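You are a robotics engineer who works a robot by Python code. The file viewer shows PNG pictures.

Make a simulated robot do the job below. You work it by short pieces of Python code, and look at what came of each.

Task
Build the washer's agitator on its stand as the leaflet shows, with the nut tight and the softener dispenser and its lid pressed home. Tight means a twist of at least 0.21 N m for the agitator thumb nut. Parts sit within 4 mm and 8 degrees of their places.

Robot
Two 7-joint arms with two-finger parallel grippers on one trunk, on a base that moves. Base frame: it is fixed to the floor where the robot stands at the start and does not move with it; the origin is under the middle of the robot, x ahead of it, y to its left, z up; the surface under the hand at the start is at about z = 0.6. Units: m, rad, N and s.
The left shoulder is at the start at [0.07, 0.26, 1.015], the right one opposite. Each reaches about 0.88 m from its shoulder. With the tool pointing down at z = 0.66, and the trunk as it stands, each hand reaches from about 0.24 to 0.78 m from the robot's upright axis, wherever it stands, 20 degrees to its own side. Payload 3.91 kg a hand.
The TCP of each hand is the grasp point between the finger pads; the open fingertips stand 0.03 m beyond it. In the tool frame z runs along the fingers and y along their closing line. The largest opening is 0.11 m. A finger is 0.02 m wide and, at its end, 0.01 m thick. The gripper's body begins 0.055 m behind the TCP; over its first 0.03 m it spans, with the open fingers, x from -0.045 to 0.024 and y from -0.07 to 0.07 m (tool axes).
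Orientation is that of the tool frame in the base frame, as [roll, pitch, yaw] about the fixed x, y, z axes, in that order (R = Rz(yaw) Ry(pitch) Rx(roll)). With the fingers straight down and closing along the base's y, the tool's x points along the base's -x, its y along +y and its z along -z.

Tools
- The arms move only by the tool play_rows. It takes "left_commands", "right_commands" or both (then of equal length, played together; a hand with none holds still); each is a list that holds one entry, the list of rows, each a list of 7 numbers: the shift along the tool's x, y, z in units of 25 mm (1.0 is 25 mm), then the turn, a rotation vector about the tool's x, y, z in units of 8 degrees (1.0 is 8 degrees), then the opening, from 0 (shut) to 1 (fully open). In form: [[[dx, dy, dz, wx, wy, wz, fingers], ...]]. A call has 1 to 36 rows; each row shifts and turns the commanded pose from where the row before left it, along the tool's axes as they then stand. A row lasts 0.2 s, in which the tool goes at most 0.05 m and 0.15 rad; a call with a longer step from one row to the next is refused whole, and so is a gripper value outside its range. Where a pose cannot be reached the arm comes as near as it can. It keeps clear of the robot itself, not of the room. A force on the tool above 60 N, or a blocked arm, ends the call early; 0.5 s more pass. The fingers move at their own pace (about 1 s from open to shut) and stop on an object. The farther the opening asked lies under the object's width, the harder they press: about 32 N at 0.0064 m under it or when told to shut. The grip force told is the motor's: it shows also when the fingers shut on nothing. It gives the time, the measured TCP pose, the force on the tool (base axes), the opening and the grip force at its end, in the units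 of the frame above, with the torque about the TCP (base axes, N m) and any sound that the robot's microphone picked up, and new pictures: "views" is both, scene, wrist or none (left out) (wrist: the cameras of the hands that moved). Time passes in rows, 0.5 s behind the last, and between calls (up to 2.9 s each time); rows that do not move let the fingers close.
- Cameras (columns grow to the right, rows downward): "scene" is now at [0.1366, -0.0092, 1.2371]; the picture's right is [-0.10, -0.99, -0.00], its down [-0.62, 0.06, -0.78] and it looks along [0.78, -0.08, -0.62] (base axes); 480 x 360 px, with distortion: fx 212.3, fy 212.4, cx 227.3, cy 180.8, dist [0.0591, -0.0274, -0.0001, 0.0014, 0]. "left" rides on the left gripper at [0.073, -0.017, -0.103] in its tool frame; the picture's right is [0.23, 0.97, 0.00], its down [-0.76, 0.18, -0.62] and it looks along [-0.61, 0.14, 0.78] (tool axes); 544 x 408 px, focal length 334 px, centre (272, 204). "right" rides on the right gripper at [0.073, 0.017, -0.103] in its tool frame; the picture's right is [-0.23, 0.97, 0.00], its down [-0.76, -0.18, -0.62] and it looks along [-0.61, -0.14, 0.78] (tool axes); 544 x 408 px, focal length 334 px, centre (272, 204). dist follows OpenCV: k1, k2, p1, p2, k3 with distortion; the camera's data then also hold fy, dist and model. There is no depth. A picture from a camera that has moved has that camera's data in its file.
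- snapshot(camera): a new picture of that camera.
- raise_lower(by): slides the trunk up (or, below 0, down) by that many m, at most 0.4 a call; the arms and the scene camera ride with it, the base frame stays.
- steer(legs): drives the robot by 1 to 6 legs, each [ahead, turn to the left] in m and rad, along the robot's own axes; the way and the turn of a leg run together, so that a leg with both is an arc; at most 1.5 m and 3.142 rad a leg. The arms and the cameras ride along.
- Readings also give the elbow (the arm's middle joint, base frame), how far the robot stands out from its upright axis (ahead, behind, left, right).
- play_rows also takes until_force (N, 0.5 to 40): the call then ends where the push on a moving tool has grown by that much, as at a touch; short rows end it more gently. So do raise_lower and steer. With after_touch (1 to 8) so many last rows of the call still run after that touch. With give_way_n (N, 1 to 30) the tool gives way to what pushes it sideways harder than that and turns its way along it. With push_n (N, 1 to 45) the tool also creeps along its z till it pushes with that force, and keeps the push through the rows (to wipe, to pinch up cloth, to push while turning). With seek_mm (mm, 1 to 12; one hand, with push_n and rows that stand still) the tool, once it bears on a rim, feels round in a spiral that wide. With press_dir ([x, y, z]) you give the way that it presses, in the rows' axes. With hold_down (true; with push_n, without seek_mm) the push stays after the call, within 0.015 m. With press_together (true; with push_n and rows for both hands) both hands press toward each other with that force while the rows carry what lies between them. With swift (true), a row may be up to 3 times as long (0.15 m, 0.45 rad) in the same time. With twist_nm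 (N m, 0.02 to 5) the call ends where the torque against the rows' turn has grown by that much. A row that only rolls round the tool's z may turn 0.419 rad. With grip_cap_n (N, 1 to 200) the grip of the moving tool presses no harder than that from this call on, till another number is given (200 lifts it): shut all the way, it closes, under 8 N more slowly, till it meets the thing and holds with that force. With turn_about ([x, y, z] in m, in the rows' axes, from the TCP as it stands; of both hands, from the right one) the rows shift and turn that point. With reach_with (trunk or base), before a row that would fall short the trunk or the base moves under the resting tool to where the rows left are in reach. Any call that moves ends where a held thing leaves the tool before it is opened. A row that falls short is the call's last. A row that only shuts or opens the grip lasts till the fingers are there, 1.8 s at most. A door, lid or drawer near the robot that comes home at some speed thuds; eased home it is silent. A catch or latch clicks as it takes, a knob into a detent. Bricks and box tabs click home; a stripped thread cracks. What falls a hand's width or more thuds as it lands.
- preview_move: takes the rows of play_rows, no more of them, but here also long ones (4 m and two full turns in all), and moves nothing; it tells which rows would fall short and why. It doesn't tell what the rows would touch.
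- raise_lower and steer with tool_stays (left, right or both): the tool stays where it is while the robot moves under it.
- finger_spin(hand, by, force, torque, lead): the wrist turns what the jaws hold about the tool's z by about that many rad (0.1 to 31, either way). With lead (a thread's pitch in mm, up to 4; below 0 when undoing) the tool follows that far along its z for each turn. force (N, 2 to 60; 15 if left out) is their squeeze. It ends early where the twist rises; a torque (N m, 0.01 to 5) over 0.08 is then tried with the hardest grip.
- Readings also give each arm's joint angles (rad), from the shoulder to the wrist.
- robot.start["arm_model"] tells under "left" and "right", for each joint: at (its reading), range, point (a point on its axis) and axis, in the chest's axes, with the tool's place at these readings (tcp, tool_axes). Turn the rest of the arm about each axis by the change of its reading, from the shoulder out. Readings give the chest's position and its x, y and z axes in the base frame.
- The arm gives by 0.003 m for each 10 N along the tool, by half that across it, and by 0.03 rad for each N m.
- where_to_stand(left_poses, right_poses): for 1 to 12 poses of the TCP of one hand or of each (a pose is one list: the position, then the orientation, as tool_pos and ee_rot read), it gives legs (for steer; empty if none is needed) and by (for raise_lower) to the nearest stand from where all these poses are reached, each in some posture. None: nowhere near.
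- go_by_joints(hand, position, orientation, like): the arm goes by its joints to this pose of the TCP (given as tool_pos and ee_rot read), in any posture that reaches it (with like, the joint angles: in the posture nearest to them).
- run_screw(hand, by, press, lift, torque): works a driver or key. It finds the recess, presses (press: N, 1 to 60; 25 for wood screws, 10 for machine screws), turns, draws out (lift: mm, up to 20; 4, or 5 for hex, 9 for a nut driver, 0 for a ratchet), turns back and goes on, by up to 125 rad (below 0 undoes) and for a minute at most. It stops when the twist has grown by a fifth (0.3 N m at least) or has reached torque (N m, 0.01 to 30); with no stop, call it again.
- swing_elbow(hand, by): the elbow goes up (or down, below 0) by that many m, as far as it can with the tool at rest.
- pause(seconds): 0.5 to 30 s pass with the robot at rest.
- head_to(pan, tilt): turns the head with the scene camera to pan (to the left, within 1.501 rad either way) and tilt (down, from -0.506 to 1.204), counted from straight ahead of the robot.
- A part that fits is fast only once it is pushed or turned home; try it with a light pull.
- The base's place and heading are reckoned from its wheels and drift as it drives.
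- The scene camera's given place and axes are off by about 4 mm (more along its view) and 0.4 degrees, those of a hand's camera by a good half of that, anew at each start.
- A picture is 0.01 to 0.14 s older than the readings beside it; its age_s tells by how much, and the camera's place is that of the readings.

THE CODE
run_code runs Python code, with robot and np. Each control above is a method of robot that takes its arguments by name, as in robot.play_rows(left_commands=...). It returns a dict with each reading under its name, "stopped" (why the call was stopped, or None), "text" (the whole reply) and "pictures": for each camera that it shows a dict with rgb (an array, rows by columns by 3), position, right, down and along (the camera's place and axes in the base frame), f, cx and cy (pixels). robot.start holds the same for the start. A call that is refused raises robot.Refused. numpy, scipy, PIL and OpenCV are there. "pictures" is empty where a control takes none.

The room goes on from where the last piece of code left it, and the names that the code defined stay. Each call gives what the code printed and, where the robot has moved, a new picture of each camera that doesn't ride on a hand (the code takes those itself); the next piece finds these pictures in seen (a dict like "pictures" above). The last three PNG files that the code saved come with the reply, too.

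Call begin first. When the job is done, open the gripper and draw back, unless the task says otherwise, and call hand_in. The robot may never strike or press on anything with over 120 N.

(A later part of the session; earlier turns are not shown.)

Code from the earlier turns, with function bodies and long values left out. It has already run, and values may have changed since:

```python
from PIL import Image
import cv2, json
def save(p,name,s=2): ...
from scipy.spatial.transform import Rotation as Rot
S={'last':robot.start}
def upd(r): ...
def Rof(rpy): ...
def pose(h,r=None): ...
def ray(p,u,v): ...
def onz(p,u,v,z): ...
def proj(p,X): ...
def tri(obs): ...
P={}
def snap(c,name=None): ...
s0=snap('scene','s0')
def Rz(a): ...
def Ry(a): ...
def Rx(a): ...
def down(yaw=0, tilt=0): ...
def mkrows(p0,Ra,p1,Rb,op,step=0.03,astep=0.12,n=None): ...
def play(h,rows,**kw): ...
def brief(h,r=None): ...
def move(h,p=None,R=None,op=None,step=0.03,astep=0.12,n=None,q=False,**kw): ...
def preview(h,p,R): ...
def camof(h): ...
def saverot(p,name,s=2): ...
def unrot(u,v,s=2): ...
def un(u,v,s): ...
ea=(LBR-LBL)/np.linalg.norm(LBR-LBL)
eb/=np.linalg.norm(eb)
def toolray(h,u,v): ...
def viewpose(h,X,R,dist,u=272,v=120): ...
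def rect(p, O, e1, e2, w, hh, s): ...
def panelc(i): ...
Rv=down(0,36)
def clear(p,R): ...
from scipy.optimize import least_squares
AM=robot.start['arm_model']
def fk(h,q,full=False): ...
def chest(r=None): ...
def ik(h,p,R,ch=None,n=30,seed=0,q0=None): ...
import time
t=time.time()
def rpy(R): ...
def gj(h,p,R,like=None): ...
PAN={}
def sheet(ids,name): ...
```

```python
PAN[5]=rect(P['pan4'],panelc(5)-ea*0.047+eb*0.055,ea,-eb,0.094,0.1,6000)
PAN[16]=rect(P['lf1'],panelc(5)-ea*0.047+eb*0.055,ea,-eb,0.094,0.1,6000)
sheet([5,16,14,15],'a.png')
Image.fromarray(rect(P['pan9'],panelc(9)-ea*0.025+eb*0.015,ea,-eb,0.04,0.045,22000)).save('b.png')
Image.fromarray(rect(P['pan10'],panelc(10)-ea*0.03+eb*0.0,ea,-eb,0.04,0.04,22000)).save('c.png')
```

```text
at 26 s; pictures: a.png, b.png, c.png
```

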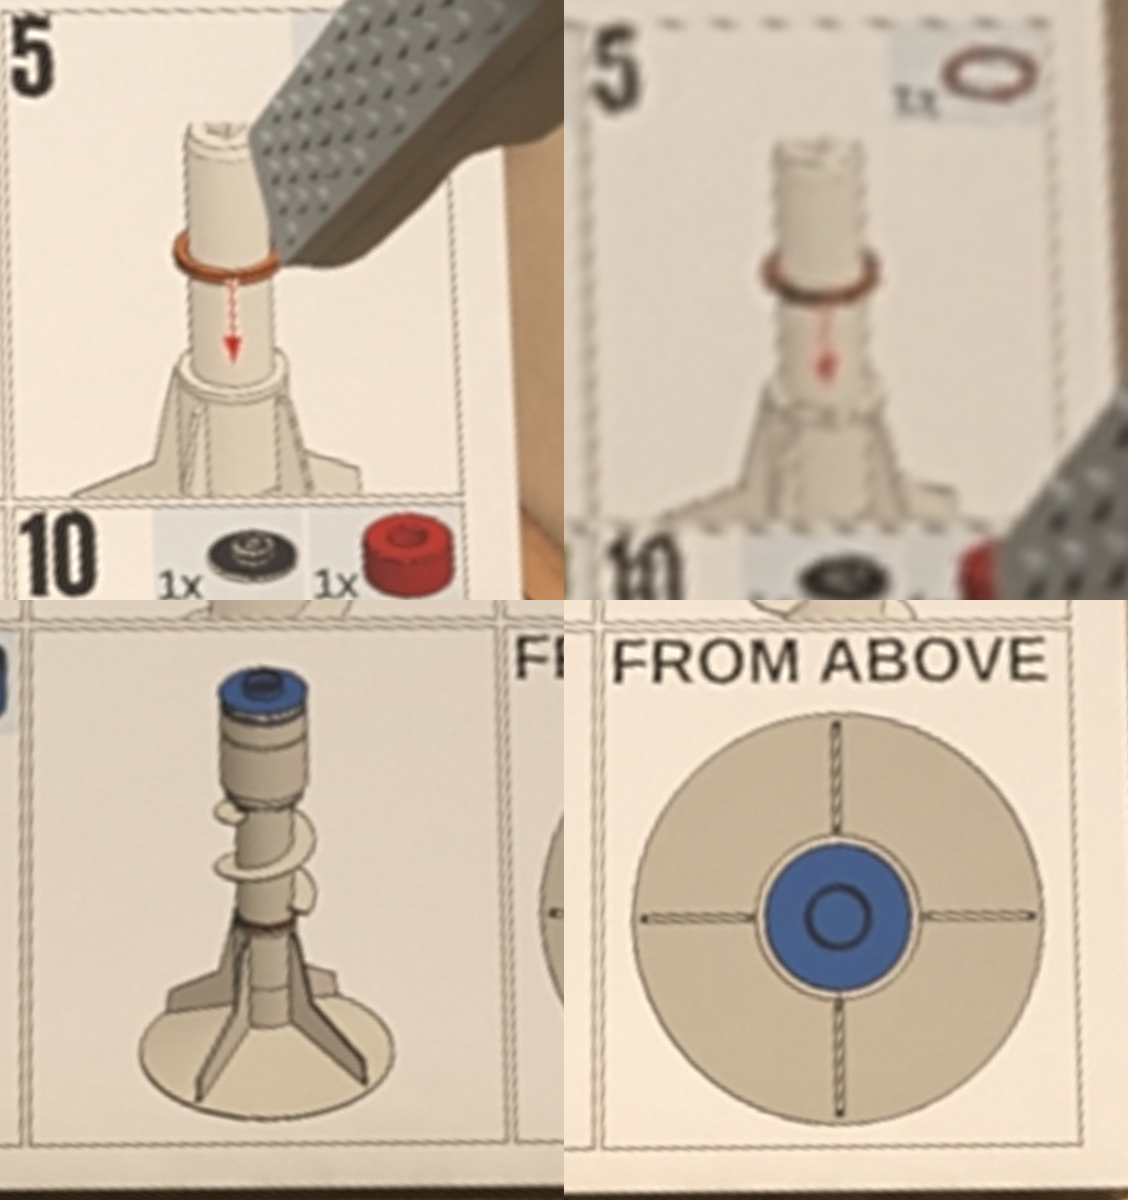

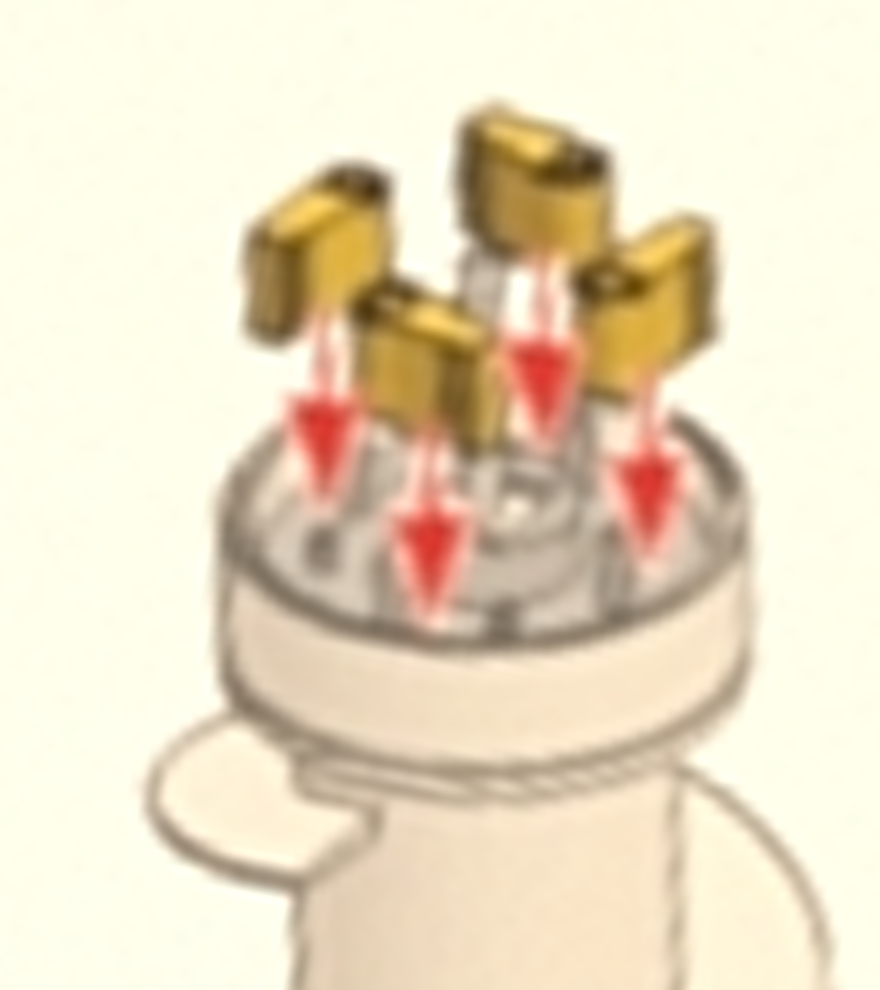

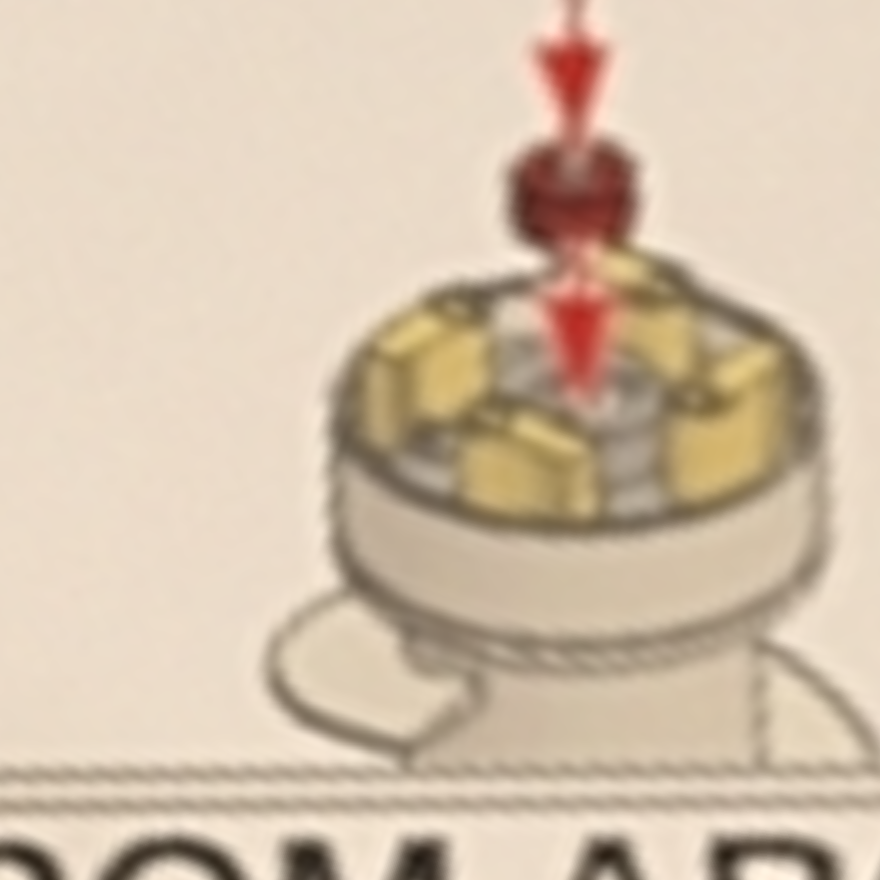

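```python
r=upd(robot.head_to(pan=0.0,tilt=1.2)); p=r['pictures']['scene']; P['sdown']=p; save(p,'a.png',2)
print(r['stands out'])
for h,pp in [('right',[0.889,-0.11,0.64]),('right',[0.897,-0.2,0.63]),('right',[0.79,-0.25,0.63])]:
    print(robot.where_to_stand(right_poses=[pp+rpy(down(0))])['text'])
```

```text
[0.625, 0.284, 0.327, 0.662]
legs: [[0.075, 0.0], [0.0, 1.047]]
by: -0.2
legs: [[0.0, -0.785], [0.1061, 0.0], [0.0, 1.833]]
by: -0.2
legs: [[0.075, 0.0], [0.0, 0.524]]
by: -0.1
at 27 s; pictures: scene, a.png
```

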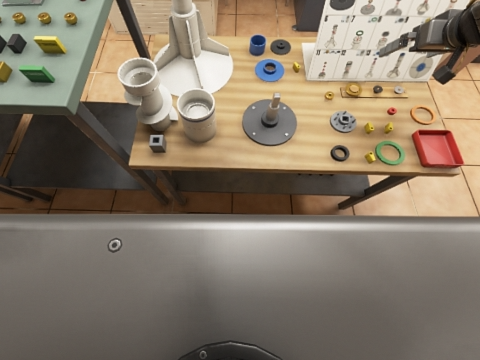

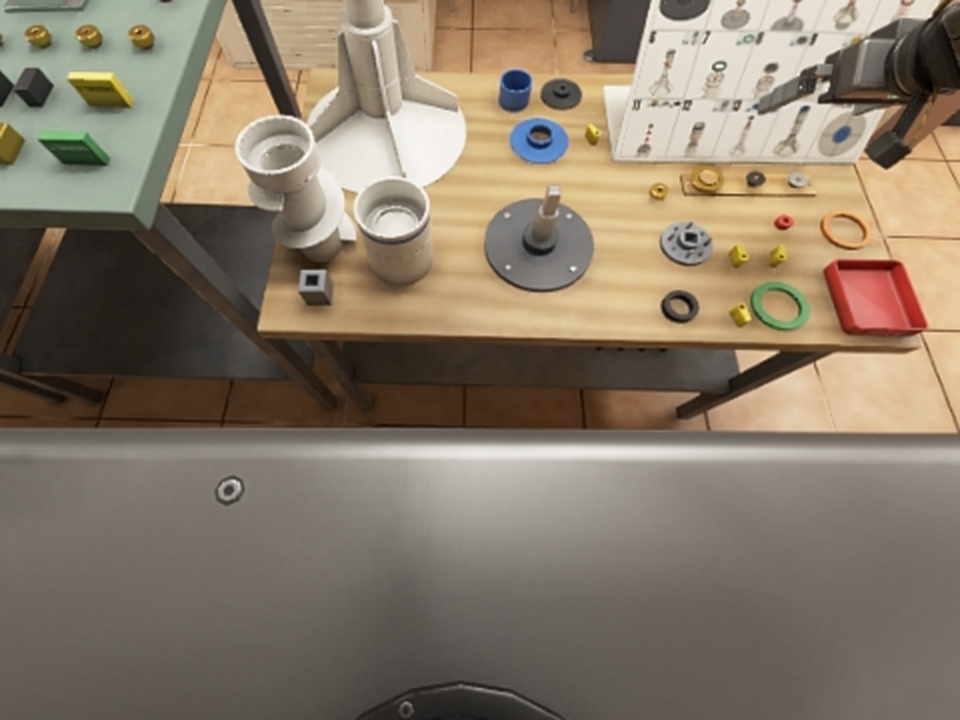

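```python
upd(robot.head_to(pan=-0.1,tilt=0.75))
for h,p,R in [('left',[0.45,0.22,1.0],down(-60)),('left',[0.45,0.22,0.7],down(-60)),('right',[0.55,-0.14,1.12],down(60)),('right',[0.55,-0.14,0.7],down(60)),('right',[0.43,-0.4,0.63],down(60)),('right',[0.68,-0.58,0.64],down(0))]:
    print(h,p)
    for o in ik(h,p,R,n=25): print('  %.2f'%o[0],o[1],o[2])
```

```text
left [0.45, 0.22, 1.0]
  0.27 [ 2.5263  0.4793 -2.1219  1.985  -1.1913  0.7351  1.9348] [0.2848 0.4117 1.2905]
left [0.45, 0.22, 0.7]
  0.35 [ 1.7764  0.5212 -2.0951  2.0651 -1.117  -0.0349  2.012 ] [0.4082 0.4258 1.0703]
right [0.55, -0.14, 1.12]
  0.00 [ 2.6085 -0.0632 -2.5656  1.2012 -1.1088  1.3095  1.5341] [ 0.2846 -0.2189  1.3267]
right [0.55, -0.14, 0.7]
  0.36 [ 1.7403  0.2497 -2.0743  1.5772 -1.1086  0.1612  1.8469] [ 0.4413 -0.3269  1.0637]
right [0.43, -0.4, 0.63]
  0.31 [ 1.5322  1.0081 -1.9869  1.9318 -1.1542 -0.1735  1.4148] [ 0.2959 -0.5646  0.9942]
  0.23 [ 1.6966 -0.1724  2.258   1.952   0.9038 -0.1136  1.9688] [ 0.4472 -0.2184  1.0433]
right [0.68, -0.58, 0.64]
at 28 s; pictures: scene
```

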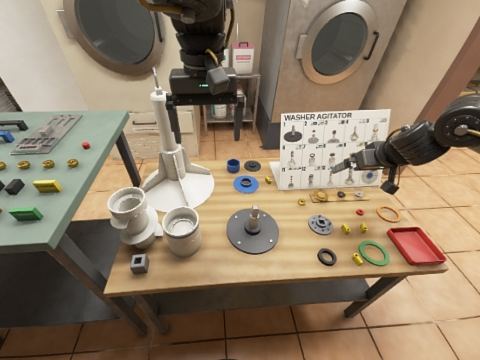

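```python
preview('left',[0.45,0.2,1.05],down(-90))
move('left',[0.47,0.15,1.05],down(-80))
move('left',[0.47,0.15,1.05],down(-170))
print(S['last']['left_joint angles'],S['last']['left_elbow'])
p=snap('left','lb1'); save(p,'a.png')
```

```text
left hand would fall short: row 2, 3, 4, 5, 6, 7, 8, 9, 10, 11 (row 2: joint 3, 7 at its end (1 is at the shoulder); short by 0.013 m and 0.087 rad; another posture of the arm reaches the last pose; with reach_with the robot looks for a place from which the rows are in reach)
left p [0.5205 0.0148 1.0203] z [-0.0005  0.0027 -1.    ] yaw -11.6 F [-1.0, -1.0, 0.4] T [0.03, 0.04, 0.01] w 0.1098 0.1 | stop: None | left hand out of reach, approached as far as the arm can: row 2 (row 2: joint 3, 7 at its end (1 is at the shoulder); short by 0.004 m and 0.035 rad) ; left joints allow a turn about the tool's z of: [0.0, -6.283]
left p [0.5179 0.0159 1.0203] z [-0.0025 -0.0072 -1.    ] yaw -11.4 F [-1.0, 0.0, 0.7] T [-0.01, -0.02, -0.01] w 0.1098 0.0 | stop: None | left hand out of reach, approached as far as the arm can: row 1 (row 1: joint 3, 7 at its end (1 is at the shoulder); short by 0.006 m and 0.105 rad) ; left joints allow a turn about the tool's z of: [0.0, -6.283]
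[2.613, -0.182, -2.539, 1.494, -0.328, 1.087, -3.028] [0.2778, 0.1723, 1.3203]
at 30 s; pictures: scene, a.png
```

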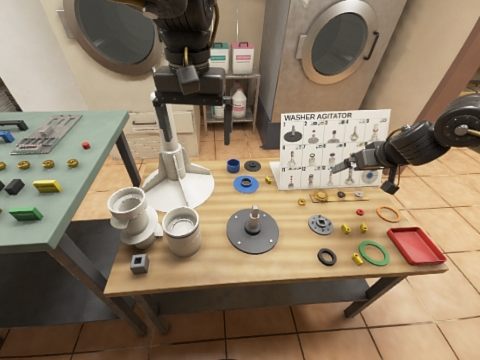

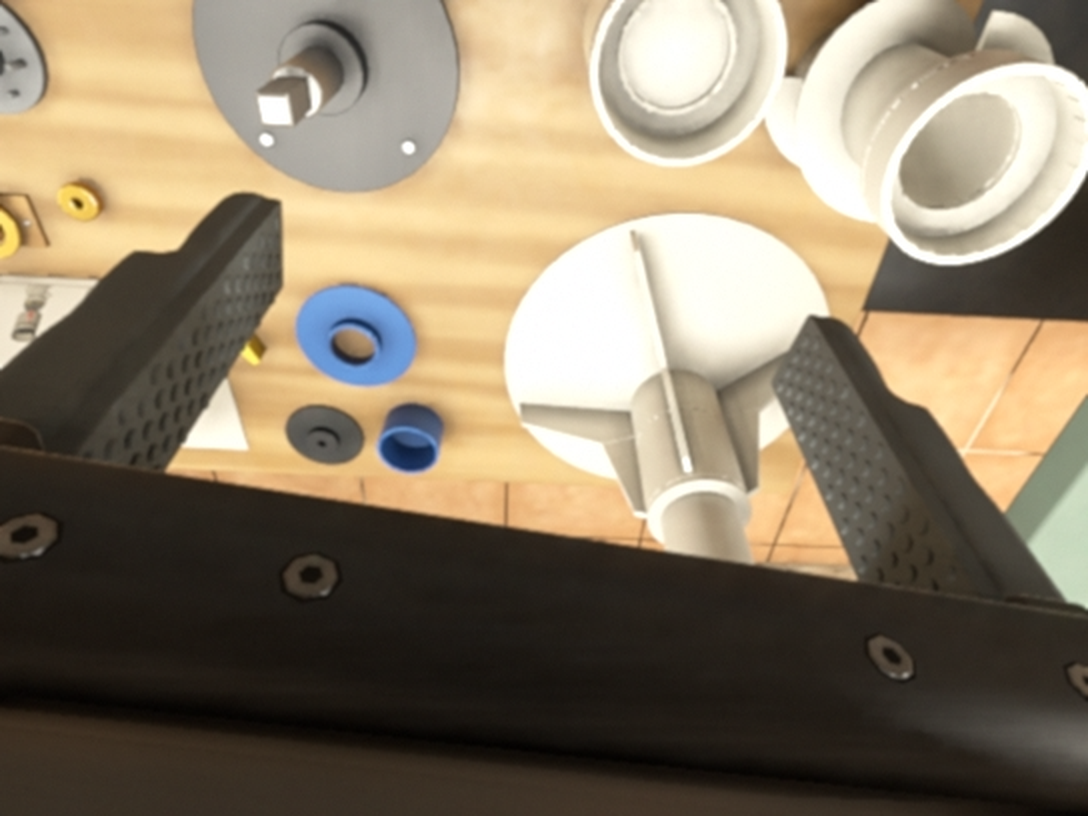

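```python
gj('left',[0.46,0.18,1.0],down(-170),[2.5,0.4,-2.1,1.95,-1.15,0.75,0.1])
p=snap('left','lb1'); save(p,'a.png')
```

```text
left p [0.46   0.1791 1.0002] z [-0.0023  0.0012 -1.    ] yaw -169.8 F [-0.1, -0.3, 0.5] T [-0.02, 0.0, -0.01] w 0.1098 0.0 | stop: None | 
[2.48, 0.389, -2.068, 1.918, -1.189, 0.745, 0.068] [0.3033, 0.3765, 1.2907]
at 33 s; pictures: scene, a.png
```

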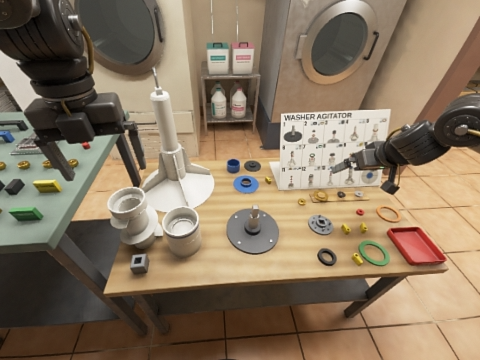

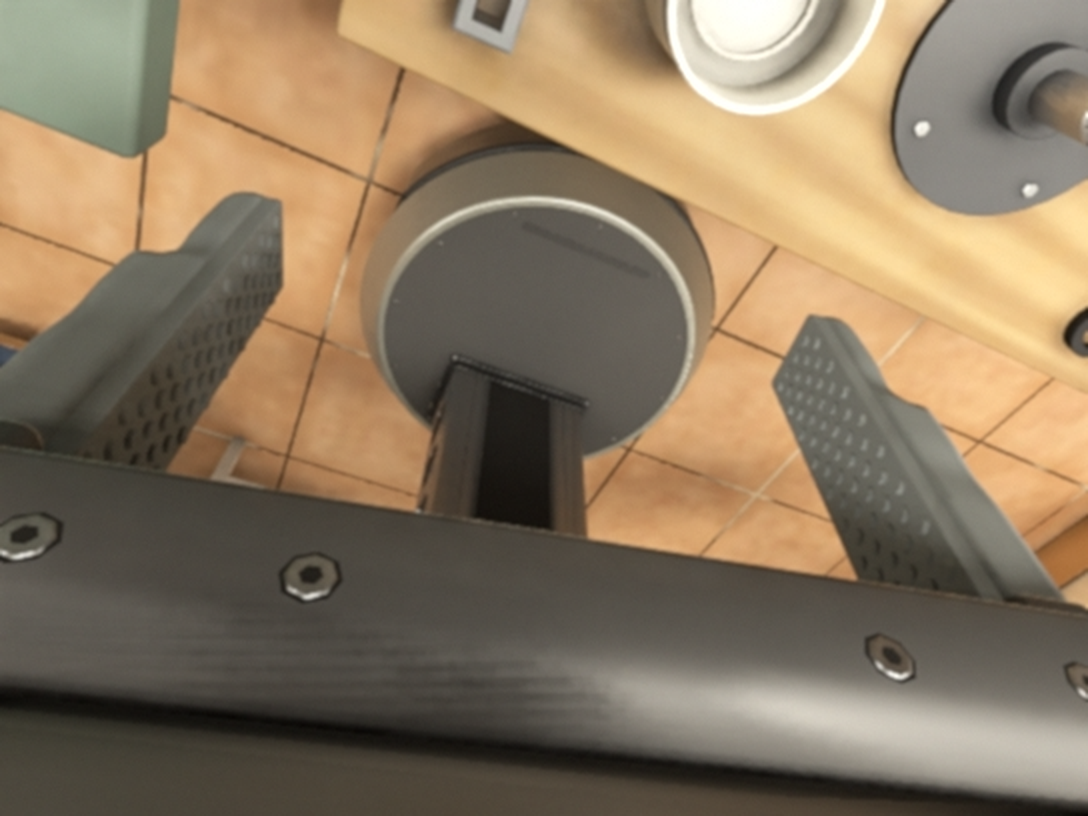

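```python
lb1=P['lb1']
for uv in [(362,290),(715,290),(530,145)]:
    print([onz(lb1,*un(*uv,2),z) for z in (0.05,0.15,0.25)])
for uv in [(380,320),(695,330),(540,198)]:
    print([onz(lb1,*un(*uv,2),z) for z in (0.2,0.25,0.3)])
print('green corner',tri([(s0,*un(135,808,3)),(lb1,*un(125,152,2))]))
print('table FL',tri([(s0,*un(297,957,3)),(lb1,*un(340,33,2))]))
sd=P['sdown']
print('leg feet',onz(sd,*un(678,415,2),0),onz(sd,*un(365,408,2),0))
for z in (0.1,0.15,0.2,0.25): print(onz(sd,*un(550,387,2),z))
print('agit top',)
```

```text
[array([-0.128 ,  0.2829,  0.05  ]), array([-0.0656,  0.2759,  0.15  ]), array([-0.0031,  0.2688,  0.25  ])]
[array([ 0.1206, -0.2906,  0.05  ]), array([ 0.1595, -0.2432,  0.15  ]), array([ 0.1983, -0.1958,  0.25  ])]
[array([0.2213, 0.1053, 0.05  ]), array([0.2506, 0.1151, 0.15  ]), array([0.2799, 0.125 , 0.25  ])]
[array([-0.0752,  0.2338,  0.2   ]), array([-0.0417,  0.2324,  0.25  ]), array([-0.0082,  0.231 ,  0.3   ])]
[array([ 0.1056, -0.2289,  0.2   ]), array([ 0.1291, -0.2047,  0.25  ]), array([ 0.1525, -0.1805,  0.3   ])]
[array([0.2048, 0.08  , 0.2   ]), array([0.2228, 0.0871, 0.25  ]), array([0.2407, 0.0942, 0.3   ])]
green corner (array([0.3927, 0.32  , 0.8456]), [0.0034118007940014223, 0.0034118007940014024])
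table FL (array([0.3959, 0.3068, 0.59  ]), [0.0015077929410943522, 0.001507792941094426])
leg feet [ 0.4111 -0.6343  0.    ] [0.4314 0.2608 0.    ]
[ 0.4621 -0.2572  0.1   ]
[ 0.4459 -0.2455  0.15  ]
[ 0.4297 -0.2338  0.2   ]
[ 0.4135 -0.2221  0.25  ]
agit top
at 33 s; pictures: none, as the robot has not moved
```

```python
def ikfree(h,p,ch,tilt=0):
    # best margin with free yaw, natural family
    c,C=ch; pc=C.T@(np.array(p)-c)
    rg=np.array(AM[h]['range']); mid=rg.mean(1); hw=(rg[:,1]-rg[:,0])/2
    def f(q):
        a,B=fk(h,q); return np.r_[(a-pc)*10,B[:,2]-[0,0,-1],0.01*((q-mid)/hw)**3]
    s=least_squares(f,[1.6,0.5,-1.9,1.4,-1.1,0.1,0],bounds=(rg[:,0],rg[:,1]),max_nfev=100)
    return np.linalg.norm(s.fun[:3])/10,np.linalg.norm(s.fun[3:6]),s.x
for dx,cz in [(0.1,1.014),(0.1,0.9),(0.12,0.85)]:
    print(dx,cz)
    ch=(np.array([dx,0,cz]),np.eye(3))
    for h,nm,p in [('right','steelw',[0.67,-0.585,0.64]),('right','cover',[0.897,-0.2,0.635]),('right','cup',[0.889,-0.11,0.635]),('right','blackring',[0.43,-0.35,0.63]),('right','blackringup',[0.43,-0.35,0.78]),('right','stand',[0.548,-0.139,0.78]),('right','block',[0.45,0.227,0.64]),('left','block',[0.45,0.227,0.64]),('left','stand',[0.548,-0.139,0.78]),('right','agit',[0.79,0.135,0.9])]:
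        e,a,q=ikfree(h,p,ch); print('  ',h,nm,'%.3f %.3f'%(e,a),q)
```

```text
0.1 1.014
   right steelw 0.000 0.000 [ 1.5009  0.7941 -2.037   0.7587 -1.1635  0.3301 -0.2739]
   right cover 0.017 0.339 [ 1.4042 -0.0539 -2.5656  0.2499 -0.575   0.678   0.2744]
   right cup 0.019 0.360 [ 1.4014 -0.1712 -2.5656  0.253  -0.5706  0.6503 -2.4219]
   right blackring 0.000 0.000 [ 1.5172  1.0013 -2.0731  2.3245 -1.1717 -0.3866 -0.4007]
   right blackringup 0.002 0.031 [ 2.3398  0.8736 -2.5656  2.5133 -0.989   0.0405  1.3363]
   right stand 0.000 0.000 [ 1.9844  0.3132 -2.0591  2.0766 -1.0777  0.1802  0.2527]
   right block 0.010 0.261 [ 1.1823 -0.4014 -1.5437  1.2907 -1.3624 -0.3922 -1.7591]
   left block 0.000 0.000 [ 1.6061  0.5301 -2.1544  2.3244 -1.1172 -0.3514  0.5256]
   left stand 0.000 0.000 [ 1.9283 -0.4014 -1.9669  1.3471 -1.1088  0.436  -0.5708]
   right agit 0.014 0.352 [ 1.9776 -0.4014 -2.5656  0.6382 -0.3468  0.9988 -0.2496]
0.1 0.9
   right steelw 0.000 0.000 [ 1.8292  0.8275 -2.255   0.9385 -1.2658  0.4275 -0.0868]
   right cover 0.012 0.285 [ 1.6089 -0.0563 -2.5656  0.3237 -0.7587  0.8195  0.4159]
   right cup 0.013 0.301 [ 1.6082 -0.177  -2.5656  0.3248 -0.7322  0.8115 -1.6523]
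   right blackring 0.000 0.001 [ 2.1546  0.9108 -2.47    2.5133 -1.0454 -0.1094 -0.7489]
   right blackringup 0.001 0.012 [ 2.7565  0.8424 -2.5656  2.5133 -1.0354  0.4372  1.0244]
   right stand 0.000 0.000 [ 2.253   0.3329 -2.0186  2.0611 -1.0879  0.4723  0.2932]
   right block 0.010 0.268 [ 1.5898 -0.4014 -1.5993  1.4697 -1.2684 -0.0027 -0.3993]
   left block 0.000 0.000 [ 1.9754  0.5289 -2.143   2.5009 -1.0804 -0.0618  0.609 ]
   left stand 0.000 0.000 [ 2.2176 -0.3854 -1.9625  1.3473 -1.0453  0.7188 -0.5841]
   right agit 0.017 0.398 [ 2.1169 -0.4014 -2.5656  0.545  -0.3093  1.165  -0.0649]
0.12 0.85
   right steelw 0.000 0.000 [ 2.0071  0.8745 -2.345   1.087  -1.3139  0.4412  0.2813]
   right cover 0.008 0.219 [ 1.7154 -0.0586 -2.5656  0.3911 -0.8938  0.8901  0.4937]
   right cup 0.009 0.232 [ 1.7168 -0.1825 -2.5656  0.3929 -0.851   0.8953 -0.3098]
   right blackring 0.006 0.117 [ 2.3951  0.909  -2.5656  2.5133 -1.0098  0.1752  1.8409]
   right blackringup 0.001 0.018 [ 2.951   0.8337 -2.5656  2.5133 -1.0611  0.6362  1.15  ]
   right stand 0.000 0.000 [ 2.3725  0.3505 -1.978   2.0873 -1.0985  0.5976  0.3083]
   right block 0.011 0.271 [ 1.7836 -0.4014 -1.6134  1.5644 -1.1711  0.1579 -0.3132]
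   left block 0.004 0.078 [ 2.3823  0.317  -2.5656  2.5133 -0.5915  0.1155  1.4923]
   left stand 0.000 0.000 [ 2.3477 -0.3679 -1.9331  1.3811 -1.0177  0.825  -0.5769]
   right agit 0.016 0.385 [ 2.1977 -0.4014 -2.5656  0.5322 -0.2657  1.2675  0.0219]
at 33 s; pictures: none, as the robot has not moved
```

```python
move('right',[0.47,-0.45,0.80],down(0))
print(S['last']['right_joint angles'])
r=upd(robot.steer(legs=[[0.085,0.0]])); print(r['text'])
p=snap('right','sv1'); saverot(p,'a.png')
```

```text
right p [ 0.473  -0.4503  0.801 ] z [-0.001  -0.0016 -1.    ] yaw -0.1 F [0.2, -0.5, -0.8] T [-0.02, 0.0, 0.02] w 0.1099 0.0 | stop: None | right joints allow a turn about the tool's z of: [0.524, -5.411]
[1.957, 1.045, -1.97, 1.833, -1.464, 0.168, 2.328]
time_s: 36.1
left_tool_pos: [0.5405, 0.1804, 1.0005]
left_ee_rot: [-3.14, 0.0, 0.177]
left_ft_force: [-0.7, -0.1, 0.7]
left_torque: [0.0, -0.02, 0.0]
left_grip_width: 0.1098
left_finger_force: 0.1
left_joint angles: [2.471, 0.391, -2.061, 1.918, -1.196, 0.738, 0.065]
left_elbow: [0.3857, 0.3797, 1.2884]
right_tool_pos: [0.5543, -0.4499, 0.8015]
right_ee_rot: [-3.14, 0.0, 3.139]
right_ft_force: [-0.2, 0.3, 0.1]
right_torque: [-0.03, -0.04, -0.02]
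right_grip_width: 0.1099
right_finger_force: 0.1
right_joint angles: [1.957, 1.047, -1.969, 1.833, -1.466, 0.168, 2.328]
right_elbow: [0.3578, -0.572, 1.0874]
trunk travel left (down, up): [-0.527, 0.413]
robot x, y, heading: [0.0863, 0.0023, -0.001]
stands out: [0.555, 0.284, 0.452, 0.651]
chest position: [0.0812, -0.0008, 1.0175]
chest axes: [[1.0, 0.0003, 0.002], [-0.0003, 1.0, 0.0002], [-0.002, -0.0002, 1.0]]
head pan, tilt: [-0.101, 0.75]
at 36 s; pictures: scene, a.png
```

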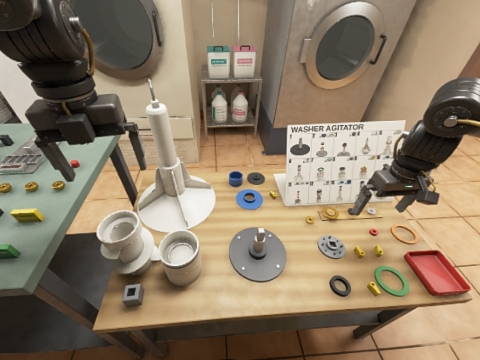

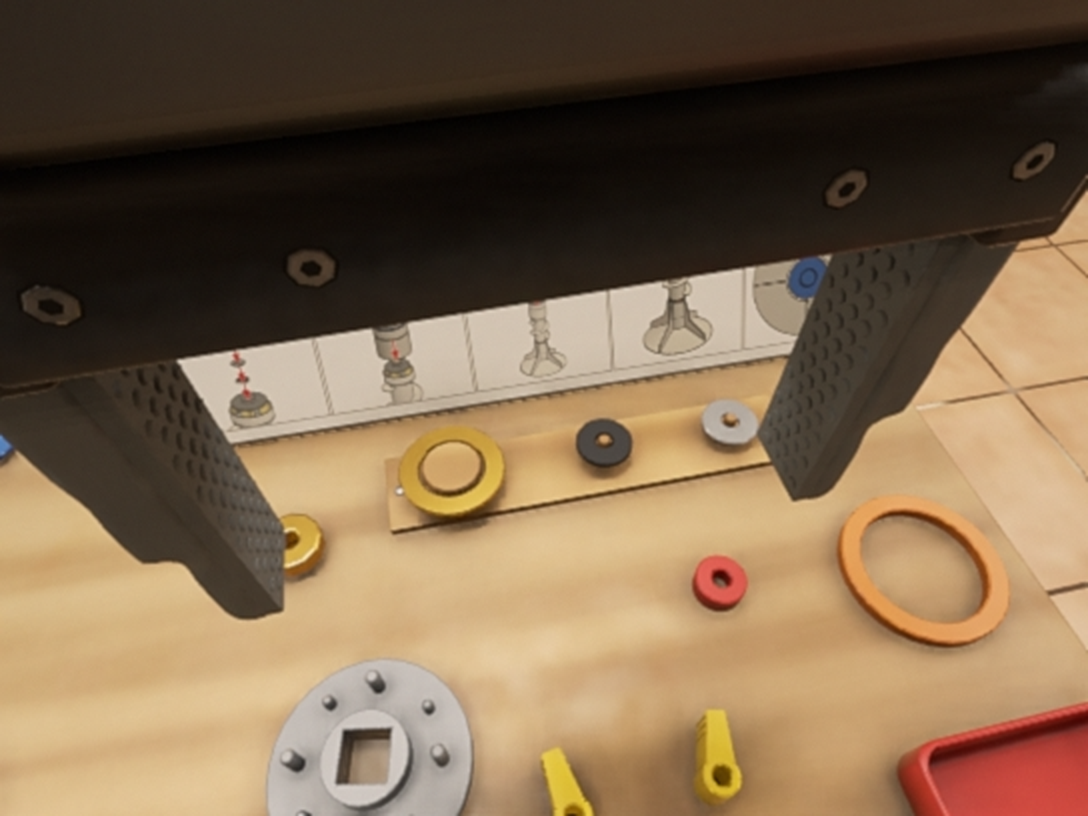

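```python
def shot(h,name=None):
    r=robot.snapshot(camera=h); p=dict(r['pictures'][h]); p['hand']=h
    rr=r if h+'_tool_pos' in r else S['last']
    p['tp'],p['tR']=pose(h,rr); p['w']=rr[h+'_grip_width']
    if name: P[name]=p
    return p
r=robot.snapshot(camera='right'); print(r.keys())
CAL=[]
for yaw,pos in [(0,[0.46,-0.45,0.72]),(50,[0.47,-0.45,0.76]),(95,[0.48,-0.45,0.70]),(140,[0.50,-0.45,0.76]),(185,[0.50,-0.45,0.71]),(230,[0.49,-0.43,0.76]),(270,[0.48,-0.42,0.71])]:
    r=move('right',pos,down(yaw),astep=0.14)
    if r['stopped']: break
    upd(robot.pause(seconds=0.5))
    p=shot('right'); CAL.append(p)
    print(p['tR'].T@(p['position']-p['tp']),p['tR'].T@p['along'],p['tR'].T@p['right'])
def montage(ims,name,cols=2,s=1):
    ims=list(ims)
    while len(ims)%cols: ims.append(np.zeros_like(ims[0]))
    im=Image.fromarray(np.vstack([np.hstack(ims[k:k+cols]) for k in range(0,len(ims),cols)]))
    if s!=1: im=im.resize((int(im.width*s),int(im.height*s)),Image.LANCZOS)
    im.save(name)
montage([p['rgb'][:300] for p in CAL],'a.png')
```

```text
dict_keys(['stopped', 'text', 'taken', 'pictures'])
right p [ 0.4633 -0.4478  0.7197] z [-0.001  -0.0016 -1.    ] yaw -0.1 F [-0.6, -0.3, -0.4] T [-0.02, -0.02, -0.01] w 0.1099 0.1 | stop: None | right joints allow a turn about the tool's z of: [0.524, -5.411]
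[ 0.0737  0.017  -0.1021] [-0.6059 -0.141   0.783 ] [-0.2263  0.9741  0.0003]
right p [ 0.4674 -0.4524  0.7595] z [ 0.0017  0.0012 -1.    ] yaw 50.5 F [-0.5, -0.3, -0.1] T [-0.01, 0.02, -0.02] w 0.1099 0.1 | stop: None | right joints allow a turn about the tool's z of: [1.396, -4.538]
[ 0.0723  0.0165 -0.1027] [-0.6066 -0.1405  0.7826] [-0.2265  0.974  -0.0008]
right p [ 0.4808 -0.4505  0.6999] z [-0.0006 -0.0001 -1.    ] yaw 95.0 F [0.7, 0.0, 0.6] T [0.0, 0.01, 0.01] w 0.1099 0.1 | stop: None | right joints allow a turn about the tool's z of: [2.269, -3.665]
[ 0.0733  0.0179 -0.1031] [-0.6066 -0.1411  0.7824] [-0.2264  0.9741  0.0001]
right p [ 0.5014 -0.4487  0.7607] z [-0.0012  0.0017 -1.    ] yaw 140.1 F [0.0, -0.4, 0.0] T [0.03, 0.0, 0.0] w 0.1099 0.1 | stop: None | right joints allow a turn about the tool's z of: [2.967, -2.967]
[ 0.0723  0.0174 -0.1026] [-0.6059 -0.1399  0.7831] [-0.2272  0.9738 -0.0017]
right p [ 0.4994 -0.4506  0.7089] z [-0.0017 -0.0038 -1.    ] yaw -175.0 F [0.1, 0.7, -0.1] T [0.01, -0.01, 0.01] w 0.1099 0.0 | stop: None | right joints allow a turn about the tool's z of: [3.84, -2.094]
[ 0.0739  0.0173 -0.1013] [-0.606  -0.1436  0.7824] [-0.228   0.9737  0.0022]
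right p [ 0.4892 -0.4309  0.7606] z [-0.0019  0.0002 -1.    ] yaw -129.7 F [0.4, -0.1, 0.6] T [-0.01, 0.0, -0.03] w 0.1099 0.1 | stop: None | right joints allow a turn about the tool's z of: [4.363, -1.396]
[ 0.0717  0.0172 -0.1024] [-0.6063 -0.1406  0.7827] [-0.2273  0.9738 -0.0011]
right p [ 0.4822 -0.4197  0.7091] z [ 0.0016  0.005  -1.    ] yaw -90.2 F [0.3, -0.5, -0.5] T [-0.01, 0.02, 0.0] w 0.1099 0.1 | stop: None | right joints allow a turn about the tool's z of: [5.061, -0.873]
[ 0.0741  0.0148 -0.1027] [-0.6068 -0.1407  0.7822] [-0.2293  0.9734 -0.003 ]
at 51 s; pictures: scene, a.png
```

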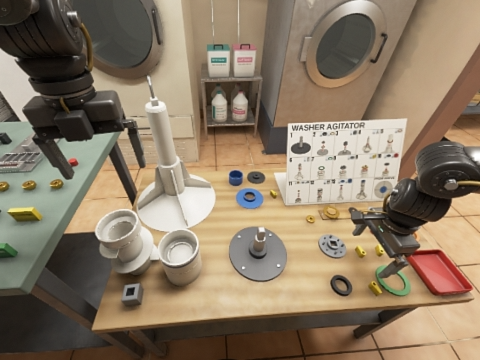

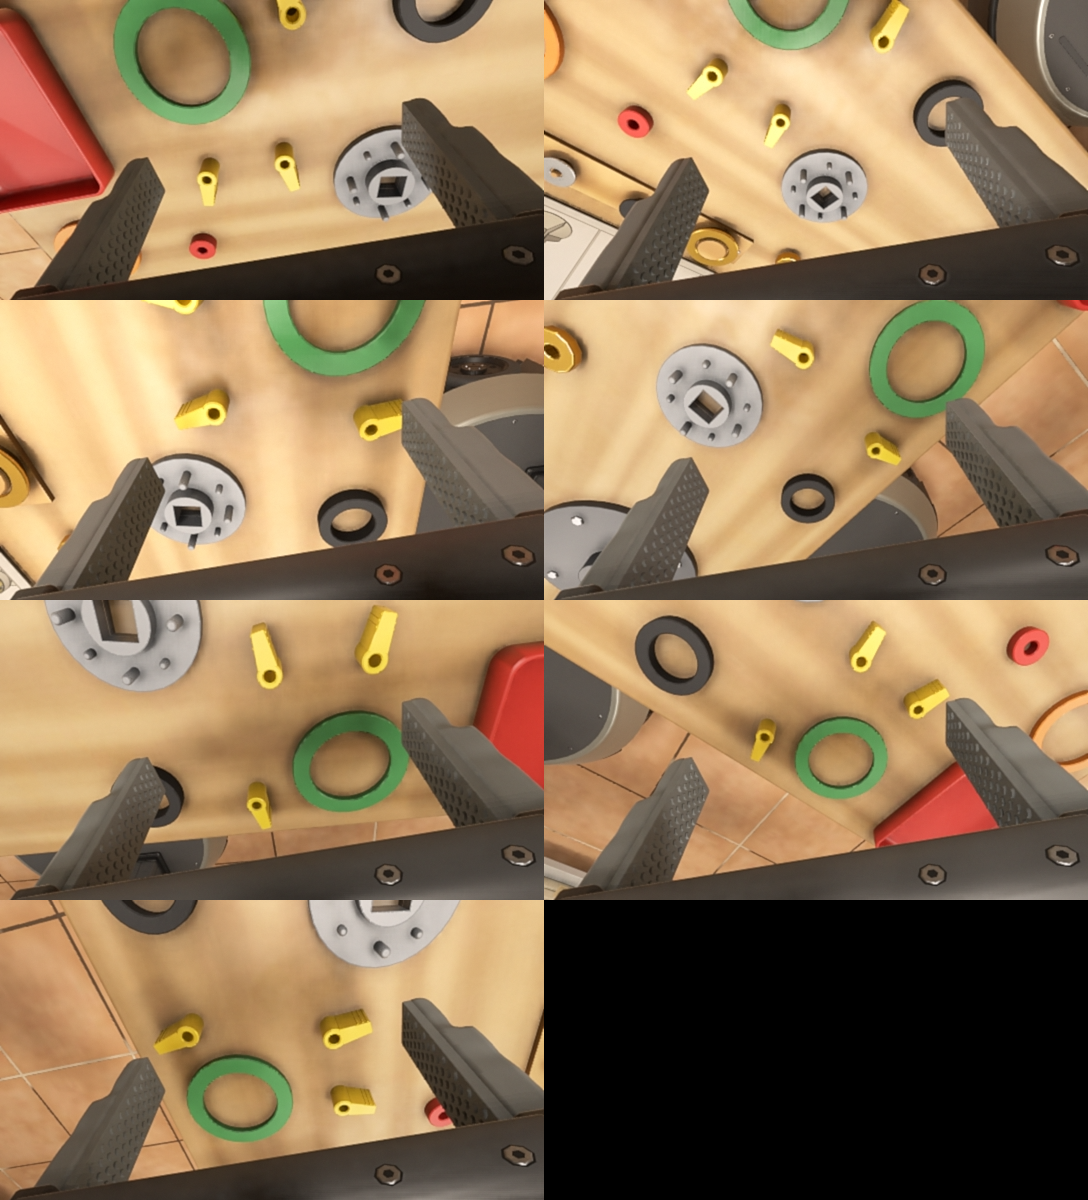

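```python
for i in range(5):
    r=upd(robot.pause(seconds=0.5)); p=shot('right')
    print(r['right_tool_pos'],r['right_ee_rot'],p['position'],p['along'],r['right_joint angles'],r['chest position'])
for i in range(3):
    r=play('right',[[0,0,0,0,0,0,1.0]],views='wrist'); p=r['pictures']['right']; tp,tR=pose('right')
    print(r['right_tool_pos'],r['right_ee_rot'],p['position'],p['along'],tR.T@(p['position']-tp))
print(robot.snapshot(camera='right')['text'])
```

```text
[0.4821, -0.4196, 0.7095] [-3.141, -0.007, 1.567] [ 0.4972 -0.3463  0.8128] [-0.1436 -0.6007 -0.7864] [1.93, 1.108, -2.227, 2.145, -1.199, -0.042, -2.159] [0.084, 0.0003, 1.0113]
[0.4821, -0.4196, 0.7095] [-3.141, -0.007, 1.567] [ 0.4973 -0.3463  0.8128] [-0.1437 -0.6007 -0.7864] [1.93, 1.108, -2.227, 2.145, -1.199, -0.042, -2.159] [0.084, 0.0003, 1.0113]
[0.4821, -0.4196, 0.7095] [-3.141, -0.007, 1.567] [ 0.4973 -0.3463  0.8128] [-0.1437 -0.6007 -0.7863] [1.93, 1.107, -2.227, 2.145, -1.199, -0.042, -2.159] [0.084, 0.0003, 1.0113]
[0.4821, -0.4196, 0.7095] [-3.141, -0.007, 1.567] [ 0.4973 -0.3463  0.8128] [-0.1437 -0.6008 -0.7863] [1.93, 1.107, -2.227, 2.145, -1.199, -0.042, -2.159] [0.084, 0.0003, 1.0113]
[0.4821, -0.4196, 0.7095] [-3.141, -0.007, 1.567] [ 0.4973 -0.3463  0.8128] [-0.1437 -0.6008 -0.7863] [1.93, 1.107, -2.227, 2.145, -1.199, -0.042, -2.159] [0.084, 0.0003, 1.0113]
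[0.4821, -0.4196, 0.7095] [-3.141, -0.007, 1.567] [ 0.4973 -0.3463  0.8128] [-0.1437 -0.6008 -0.7864] [ 0.0741  0.0149 -0.1028]
[0.4821, -0.4196, 0.7095] [-3.141, -0.007, 1.567] [ 0.4973 -0.3463  0.8128] [-0.1437 -0.6007 -0.7864] [ 0.0741  0.0149 -0.1028]
[0.4821, -0.4196, 0.7095] [-3.141, -0.007, 1.567] [ 0.4972 -0.3463  0.8128] [-0.1437 -0.6008 -0.7863] [ 0.0741  0.0148 -0.1028]
taken
at 54 s; pictures: scene
```

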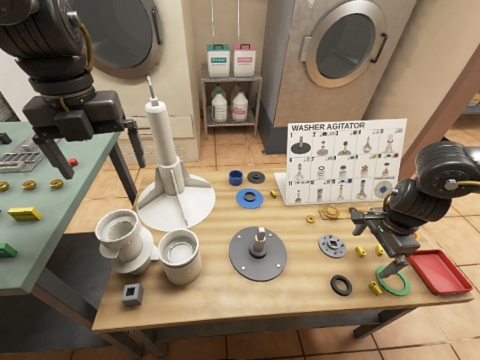

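```python
from scipy.ndimage import map_coordinates, gaussian_filter
HE={'right':np.zeros(6),'left':np.zeros(6)}   # camera mount correction: rotvec, shift (camera axes)
def cam(p,he=None):
    if 'hand' not in p: return p
    he=HE[p['hand']] if he is None else he
    C=np.array([p['right'],p['down'],p['along']]).T
    U,_,Vt=np.linalg.svd(C); C=U@Vt
    C2=C@Rot.from_rotvec(he[:3]).as_matrix()
    return {'position':p['position']+C@he[3:6],'right':C2[:,0],'down':C2[:,1],'along':C2[:,2],'f':p['f'],'cx':p['cx']+PP[0],'cy':p['cy']+PP[1],'rgb':p['rgb']}
PP=[-0.5,-0.5]
# mask of gripper (open) for right cam
def gmask(h):
    m=np.ones((408,544),np.uint8)
    polys=[[(0,300),(544,205),(544,408),(0,408)],[(20,300),(75,200),(105,180),(130,152),(152,152),(170,190),(135,290)],[(398,96),(430,94),(458,122),(478,122),(544,190),(544,215),(455,235),(398,145)]]
    for q in polys:
        q=np.array(q); 
        if h=='left': q=np.stack([543-q[:,0],q[:,1]],1)
        cv2.fillPoly(m,[q.astype(np.int32)],0)
    m[:3]=0;m[:,:3]=0;m[:,-3:]=0
    return m
GM={h:gmask(h) for h in ('left','right')}
def circ(c,r,th,R=None):
    X=np.stack([r*np.cos(th),r*np.sin(th),0*th],1)
    return (X if R is None else X@R.T)+c
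def edge_search(p,uv,nrm,k=4,chan=None,sign=0,mask=None):
    img=p.get('_f')
    if img is None: img=p['_f']=gaussian_filter(p['rgb'].astype(float),(0.6,0.6,0))
    t=np.arange(-k,k+.01,0.25)
    U=uv[:,None,:]+t[None,:,None]*nrm[:,None,:]
    prof=np.stack([map_coordinates(img[...,c],[U[...,1],U[...,0]],order=1,mode='nearest') for c in range(3)],-1)
    g=(prof[:,4:]-prof[:,:-4]); tt=t[2:-2]
    if chan is None: G=np.linalg.norm(g,axis=-1)
    else:
        G=g@np.array(chan,float); G=np.abs(G) if sign==0 else G*sign
    i=G.argmax(1); ok=(i>0)&(i<len(tt)-1); n=np.arange(len(i))
    # centroid round the peak
    off=np.zeros(len(i))
    for j in n:
        a=max(0,i[j]-5);b=min(len(tt),i[j]+6); w=np.clip(G[j,a:b]-0.6*G[j,i[j]],0,None)
        off[j]=(w*tt[a:b]).sum()/max(w.sum(),1e-9)
    E=uv+off[:,None]*nrm
    ok&=(E[:,0]>2)&(E[:,0]<541)&(E[:,1]>2)&(E[:,1]<405)
    if mask is not None:
        ok&=mask[np.clip(E[:,1].round().astype(int),0,407),np.clip(E[:,0].round().astype(int),0,543)]>0
    return E,G[n,i],ok
def cyl_sil(c,cxy,r,z0,z1,inner=False,n=72):
    # silhouette points of an upright cylinder (outer) or of its bore (inner): angles and heights (0 bottom,1 top)
    th=np.arange(n)*2*np.pi/n; X=circ(np.r_[cxy,z1],r,th); nr=np.stack([np.cos(th),np.sin(th),0*th],1)
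    facing=((c['position']-X)*nr).sum(1)>0
    top=(~facing) if not inner else facing
    return th,top
def pn(c,X,T):
    uv=proj(c,X); d=proj(c,X+1e-4*T)-uv; d/=np.linalg.norm(d,axis=1)[:,None]
    return uv,np.stack([d[:,1],-d[:,0]],1)
def tang(th): return np.stack([-np.sin(th),np.cos(th),0*th],1)
def draw(p,curves,s=2,crop=None,rot=False):
    im=cv2.resize(p['rgb'],None,fx=s,fy=s,interpolation=cv2.INTER_CUBIC).copy()
    for uv,col in curves:
        for u,v in uv:
            if np.isfinite(u) and abs(u)<3000 and abs(v)<3000: cv2.circle(im,(int(round((u+.5)*s-.5)),int(round((v+.5)*s-.5))),1,col,-1)
    if crop: im=im[crop[1]*s:crop[3]*s,crop[0]*s:crop[2]*s]
    return im
# rough positions
print(tri([(cam(CAL[0]),182,47),(cam(CAL[3]),927-544,357-300),(cam(CAL[4]),351,761-600),(cam(CAL[6]),240,1097-900)]))
print(tri([(cam(CAL[2]),352,517-300),(cam(CAL[3]),808-544,497-300),(cam(CAL[5]),674-544,655-600)]))
print(tri([(cam(CAL[0]),203,246),(cam(CAL[1]),635-544,121),(cam(CAL[5]),1028-544,646-600)]))
print(tri([(cam(CAL[0]),390,172),(cam(CAL[1]),824-544,184),(cam(CAL[3]),709-544,395-300)]))
```

```text
(array([ 0.4316, -0.5027,  0.588 ]), [0.002378189346902982, 0.0003905391510090092, 0.00014495513343252165, 0.0020277482260472445])
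(array([ 0.4309, -0.3443,  0.6019]), [0.0007371258815447452, 0.0003536428625083088, 0.00042895381942210155])
(array([ 0.5913, -0.5439,  0.6061]), [0.0009438476428491103, 0.00023164573306621084, 0.00072126346605019])
(array([ 0.5553, -0.3739,  0.5925]), [0.0030694653554129846, 0.001680563060027997, 0.0014829944177724137])
at 54 s; pictures: none, as the robot has not moved
```

```python
# object: dict(c=[x,y], ro, ri, z0, z1)
OBJ={'green':dict(v=[0.432,-0.4995,0.037,0.026,0.6,0.605],chan=[-1,0.5,0]),
     'black':dict(v=[0.431,-0.3443,0.0245,0.016,0.6,0.61],chan=[-1,-0.5,0]),
     'red':dict(v=[0.5913,-0.5439,0.0105,None,0.6,0.61],chan=[0,-1,0])}
def collect(p,v,chan,k,he=None,mask=None,thr=12):
    c=cam(p,he); out=[]
    for inner in (False,True):
        r=v[3] if inner else v[2]
        if r is None: continue
        th,top=cyl_sil(c,np.array(v[:2]),r,v[4],v[5],inner)
        X=circ(np.r_[v[:2],0],r,th); X[:,2]=np.where(top,v[5],v[4])
        if ((X-c['position'])@c['along']).min()<0.02: continue
        uv,nr=pn(c,X,tang(th))
        o=proj(c,X+1e-4*np.stack([np.cos(th),np.sin(th),0*th],1))-uv
        nr*=np.sign((o*nr).sum(1))[:,None]*(1 if inner else -1)  # points into the material
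        E,G,ok=edge_search(p,uv,nr,k,chan,1,GM[p['hand']] if mask is None else mask)
        ok&=G>thr
        ok&=(top==np.roll(top,3))&(top==np.roll(top,-3))
        out.append((inner,th[ok],top[ok],E[ok],nr[ok]))
    return out
def resid(c,v,obs):
    rs=[]
    for inner,th,top,E,nr in obs:
        if len(th)==0: continue
        r=v[3] if inner else v[2]
        X=circ(np.r_[v[:2],0],r,th); X[:,2]=np.where(top,v[5],v[4])
        rs.append(((proj(c,X)-E)*nr).sum(1))
    return np.concatenate(rs) if rs else np.zeros(0)
def calib(pics,OBJ,h,ks=(9,6,4,3),usetool=False):
    names=list(OBJ)
    for k in ks:
        obs={(i,nm):collect(p,OBJ[nm]['v'],OBJ[nm]['chan'],k) for i,p in enumerate(pics) for nm in names}
        x0=np.r_[HE[h],0.0,np.concatenate([[a if a is not None else 0 for a in OBJ[nm]['v']] for nm in names])]
        def f(x,split=False):
            rs=[]
            for i,p in enumerate(pics):
                c=cam(p,x[:6]); 
                rs.append(np.concatenate([resid(c,x[7+6*j:13+6*j],obs[i,nm])+x[6] for j,nm in enumerate(names)]))
            if split: return rs
            z0=np.array([x[7+6*j+4] for j in range(len(names))])
            return np.r_[np.concatenate(rs),x[:3]/0.004*0.5,x[3:6]/0.002*0.5,(z0-z0.mean())/0.0001,(x-x0)[7:]*10]
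        s=least_squares(f,x0,loss='soft_l1',f_scale=0.3,x_scale=np.r_[[1e-3]*6,0.1,[1e-3]*(6*len(names))])
        HE[h]=s.x[:6].copy()
        for j,nm in enumerate(names):
            OBJ[nm]['v']=[None if o is None else float(a) for a,o in zip(s.x[7+6*j:13+6*j],OBJ[nm]['v'])]
        print(k,'he',s.x[:6],'bias',s.x[6],'med',[round(float(np.median(np.abs(r))),2) for r in f(s.x,True)],[len(r) for r in f(s.x,True)])
    for nm in names: print(nm,[None if a is None else round(a,4) for a in OBJ[nm]['v']])
    return obs
obs=calib(CAL,OBJ,'right')
def ringcurves(p,v):
    c=cam(p); th=np.linspace(0,2*np.pi,60); cs=[]
    for r in v[2:4]:
        if r is None: continue
        cs+=[(proj(c,circ(np.r_[v[:2],v[5]],r,th)),(255,255,0)),(proj(c,circ(np.r_[v[:2],v[4]],r,th)),(0,255,255))]
    return cs
montage([draw(p,sum([ringcurves(p,o['v']) for o in OBJ.values()],[]),2,(0,0,544,260)) for p in [CAL[0],CAL[2],CAL[5]]],'a.png',cols=1)
```

```text
9 he [ 0.0055  0.0255 -0.0247 -0.0047  0.0002  0.0025] bias 0.06306289683829769 med [0.39, 0.46, 0.7, 0.21, 1.21, 0.4, 0.61] [174, 126, 131, 198, 106, 290, 163]
6 he [ 0.0045  0.0162 -0.0225 -0.0024 -0.0008  0.0026] bias 0.06085150003234778 med [0.68, 0.8, 0.57, 0.28, 1.1, 0.33, 0.72] [210, 173, 156, 229, 147, 299, 171]
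4 he [ 0.0044  0.0162 -0.0228 -0.0024 -0.0011  0.003 ] bias 0.04438832352187118 med [0.67, 0.84, 0.55, 0.27, 1.11, 0.34, 0.68] [210, 174, 157, 229, 146, 299, 165]
3 he [ 0.0044  0.0159 -0.0223 -0.0024 -0.0008  0.0025] bias 0.04495970372717956 med [0.68, 0.76, 0.58, 0.28, 1.11, 0.32, 0.7] [209, 174, 156, 229, 147, 299, 165]
green [0.4373, -0.5003, 0.0421, 0.0291, 0.5969, 0.6009]
black [0.4299, -0.3469, 0.0258, 0.0167, 0.5973, 0.6092]
red [0.5939, -0.5409, 0.0119, None, 0.5971, 0.6074]
at 54 s; pictures: a.png
```

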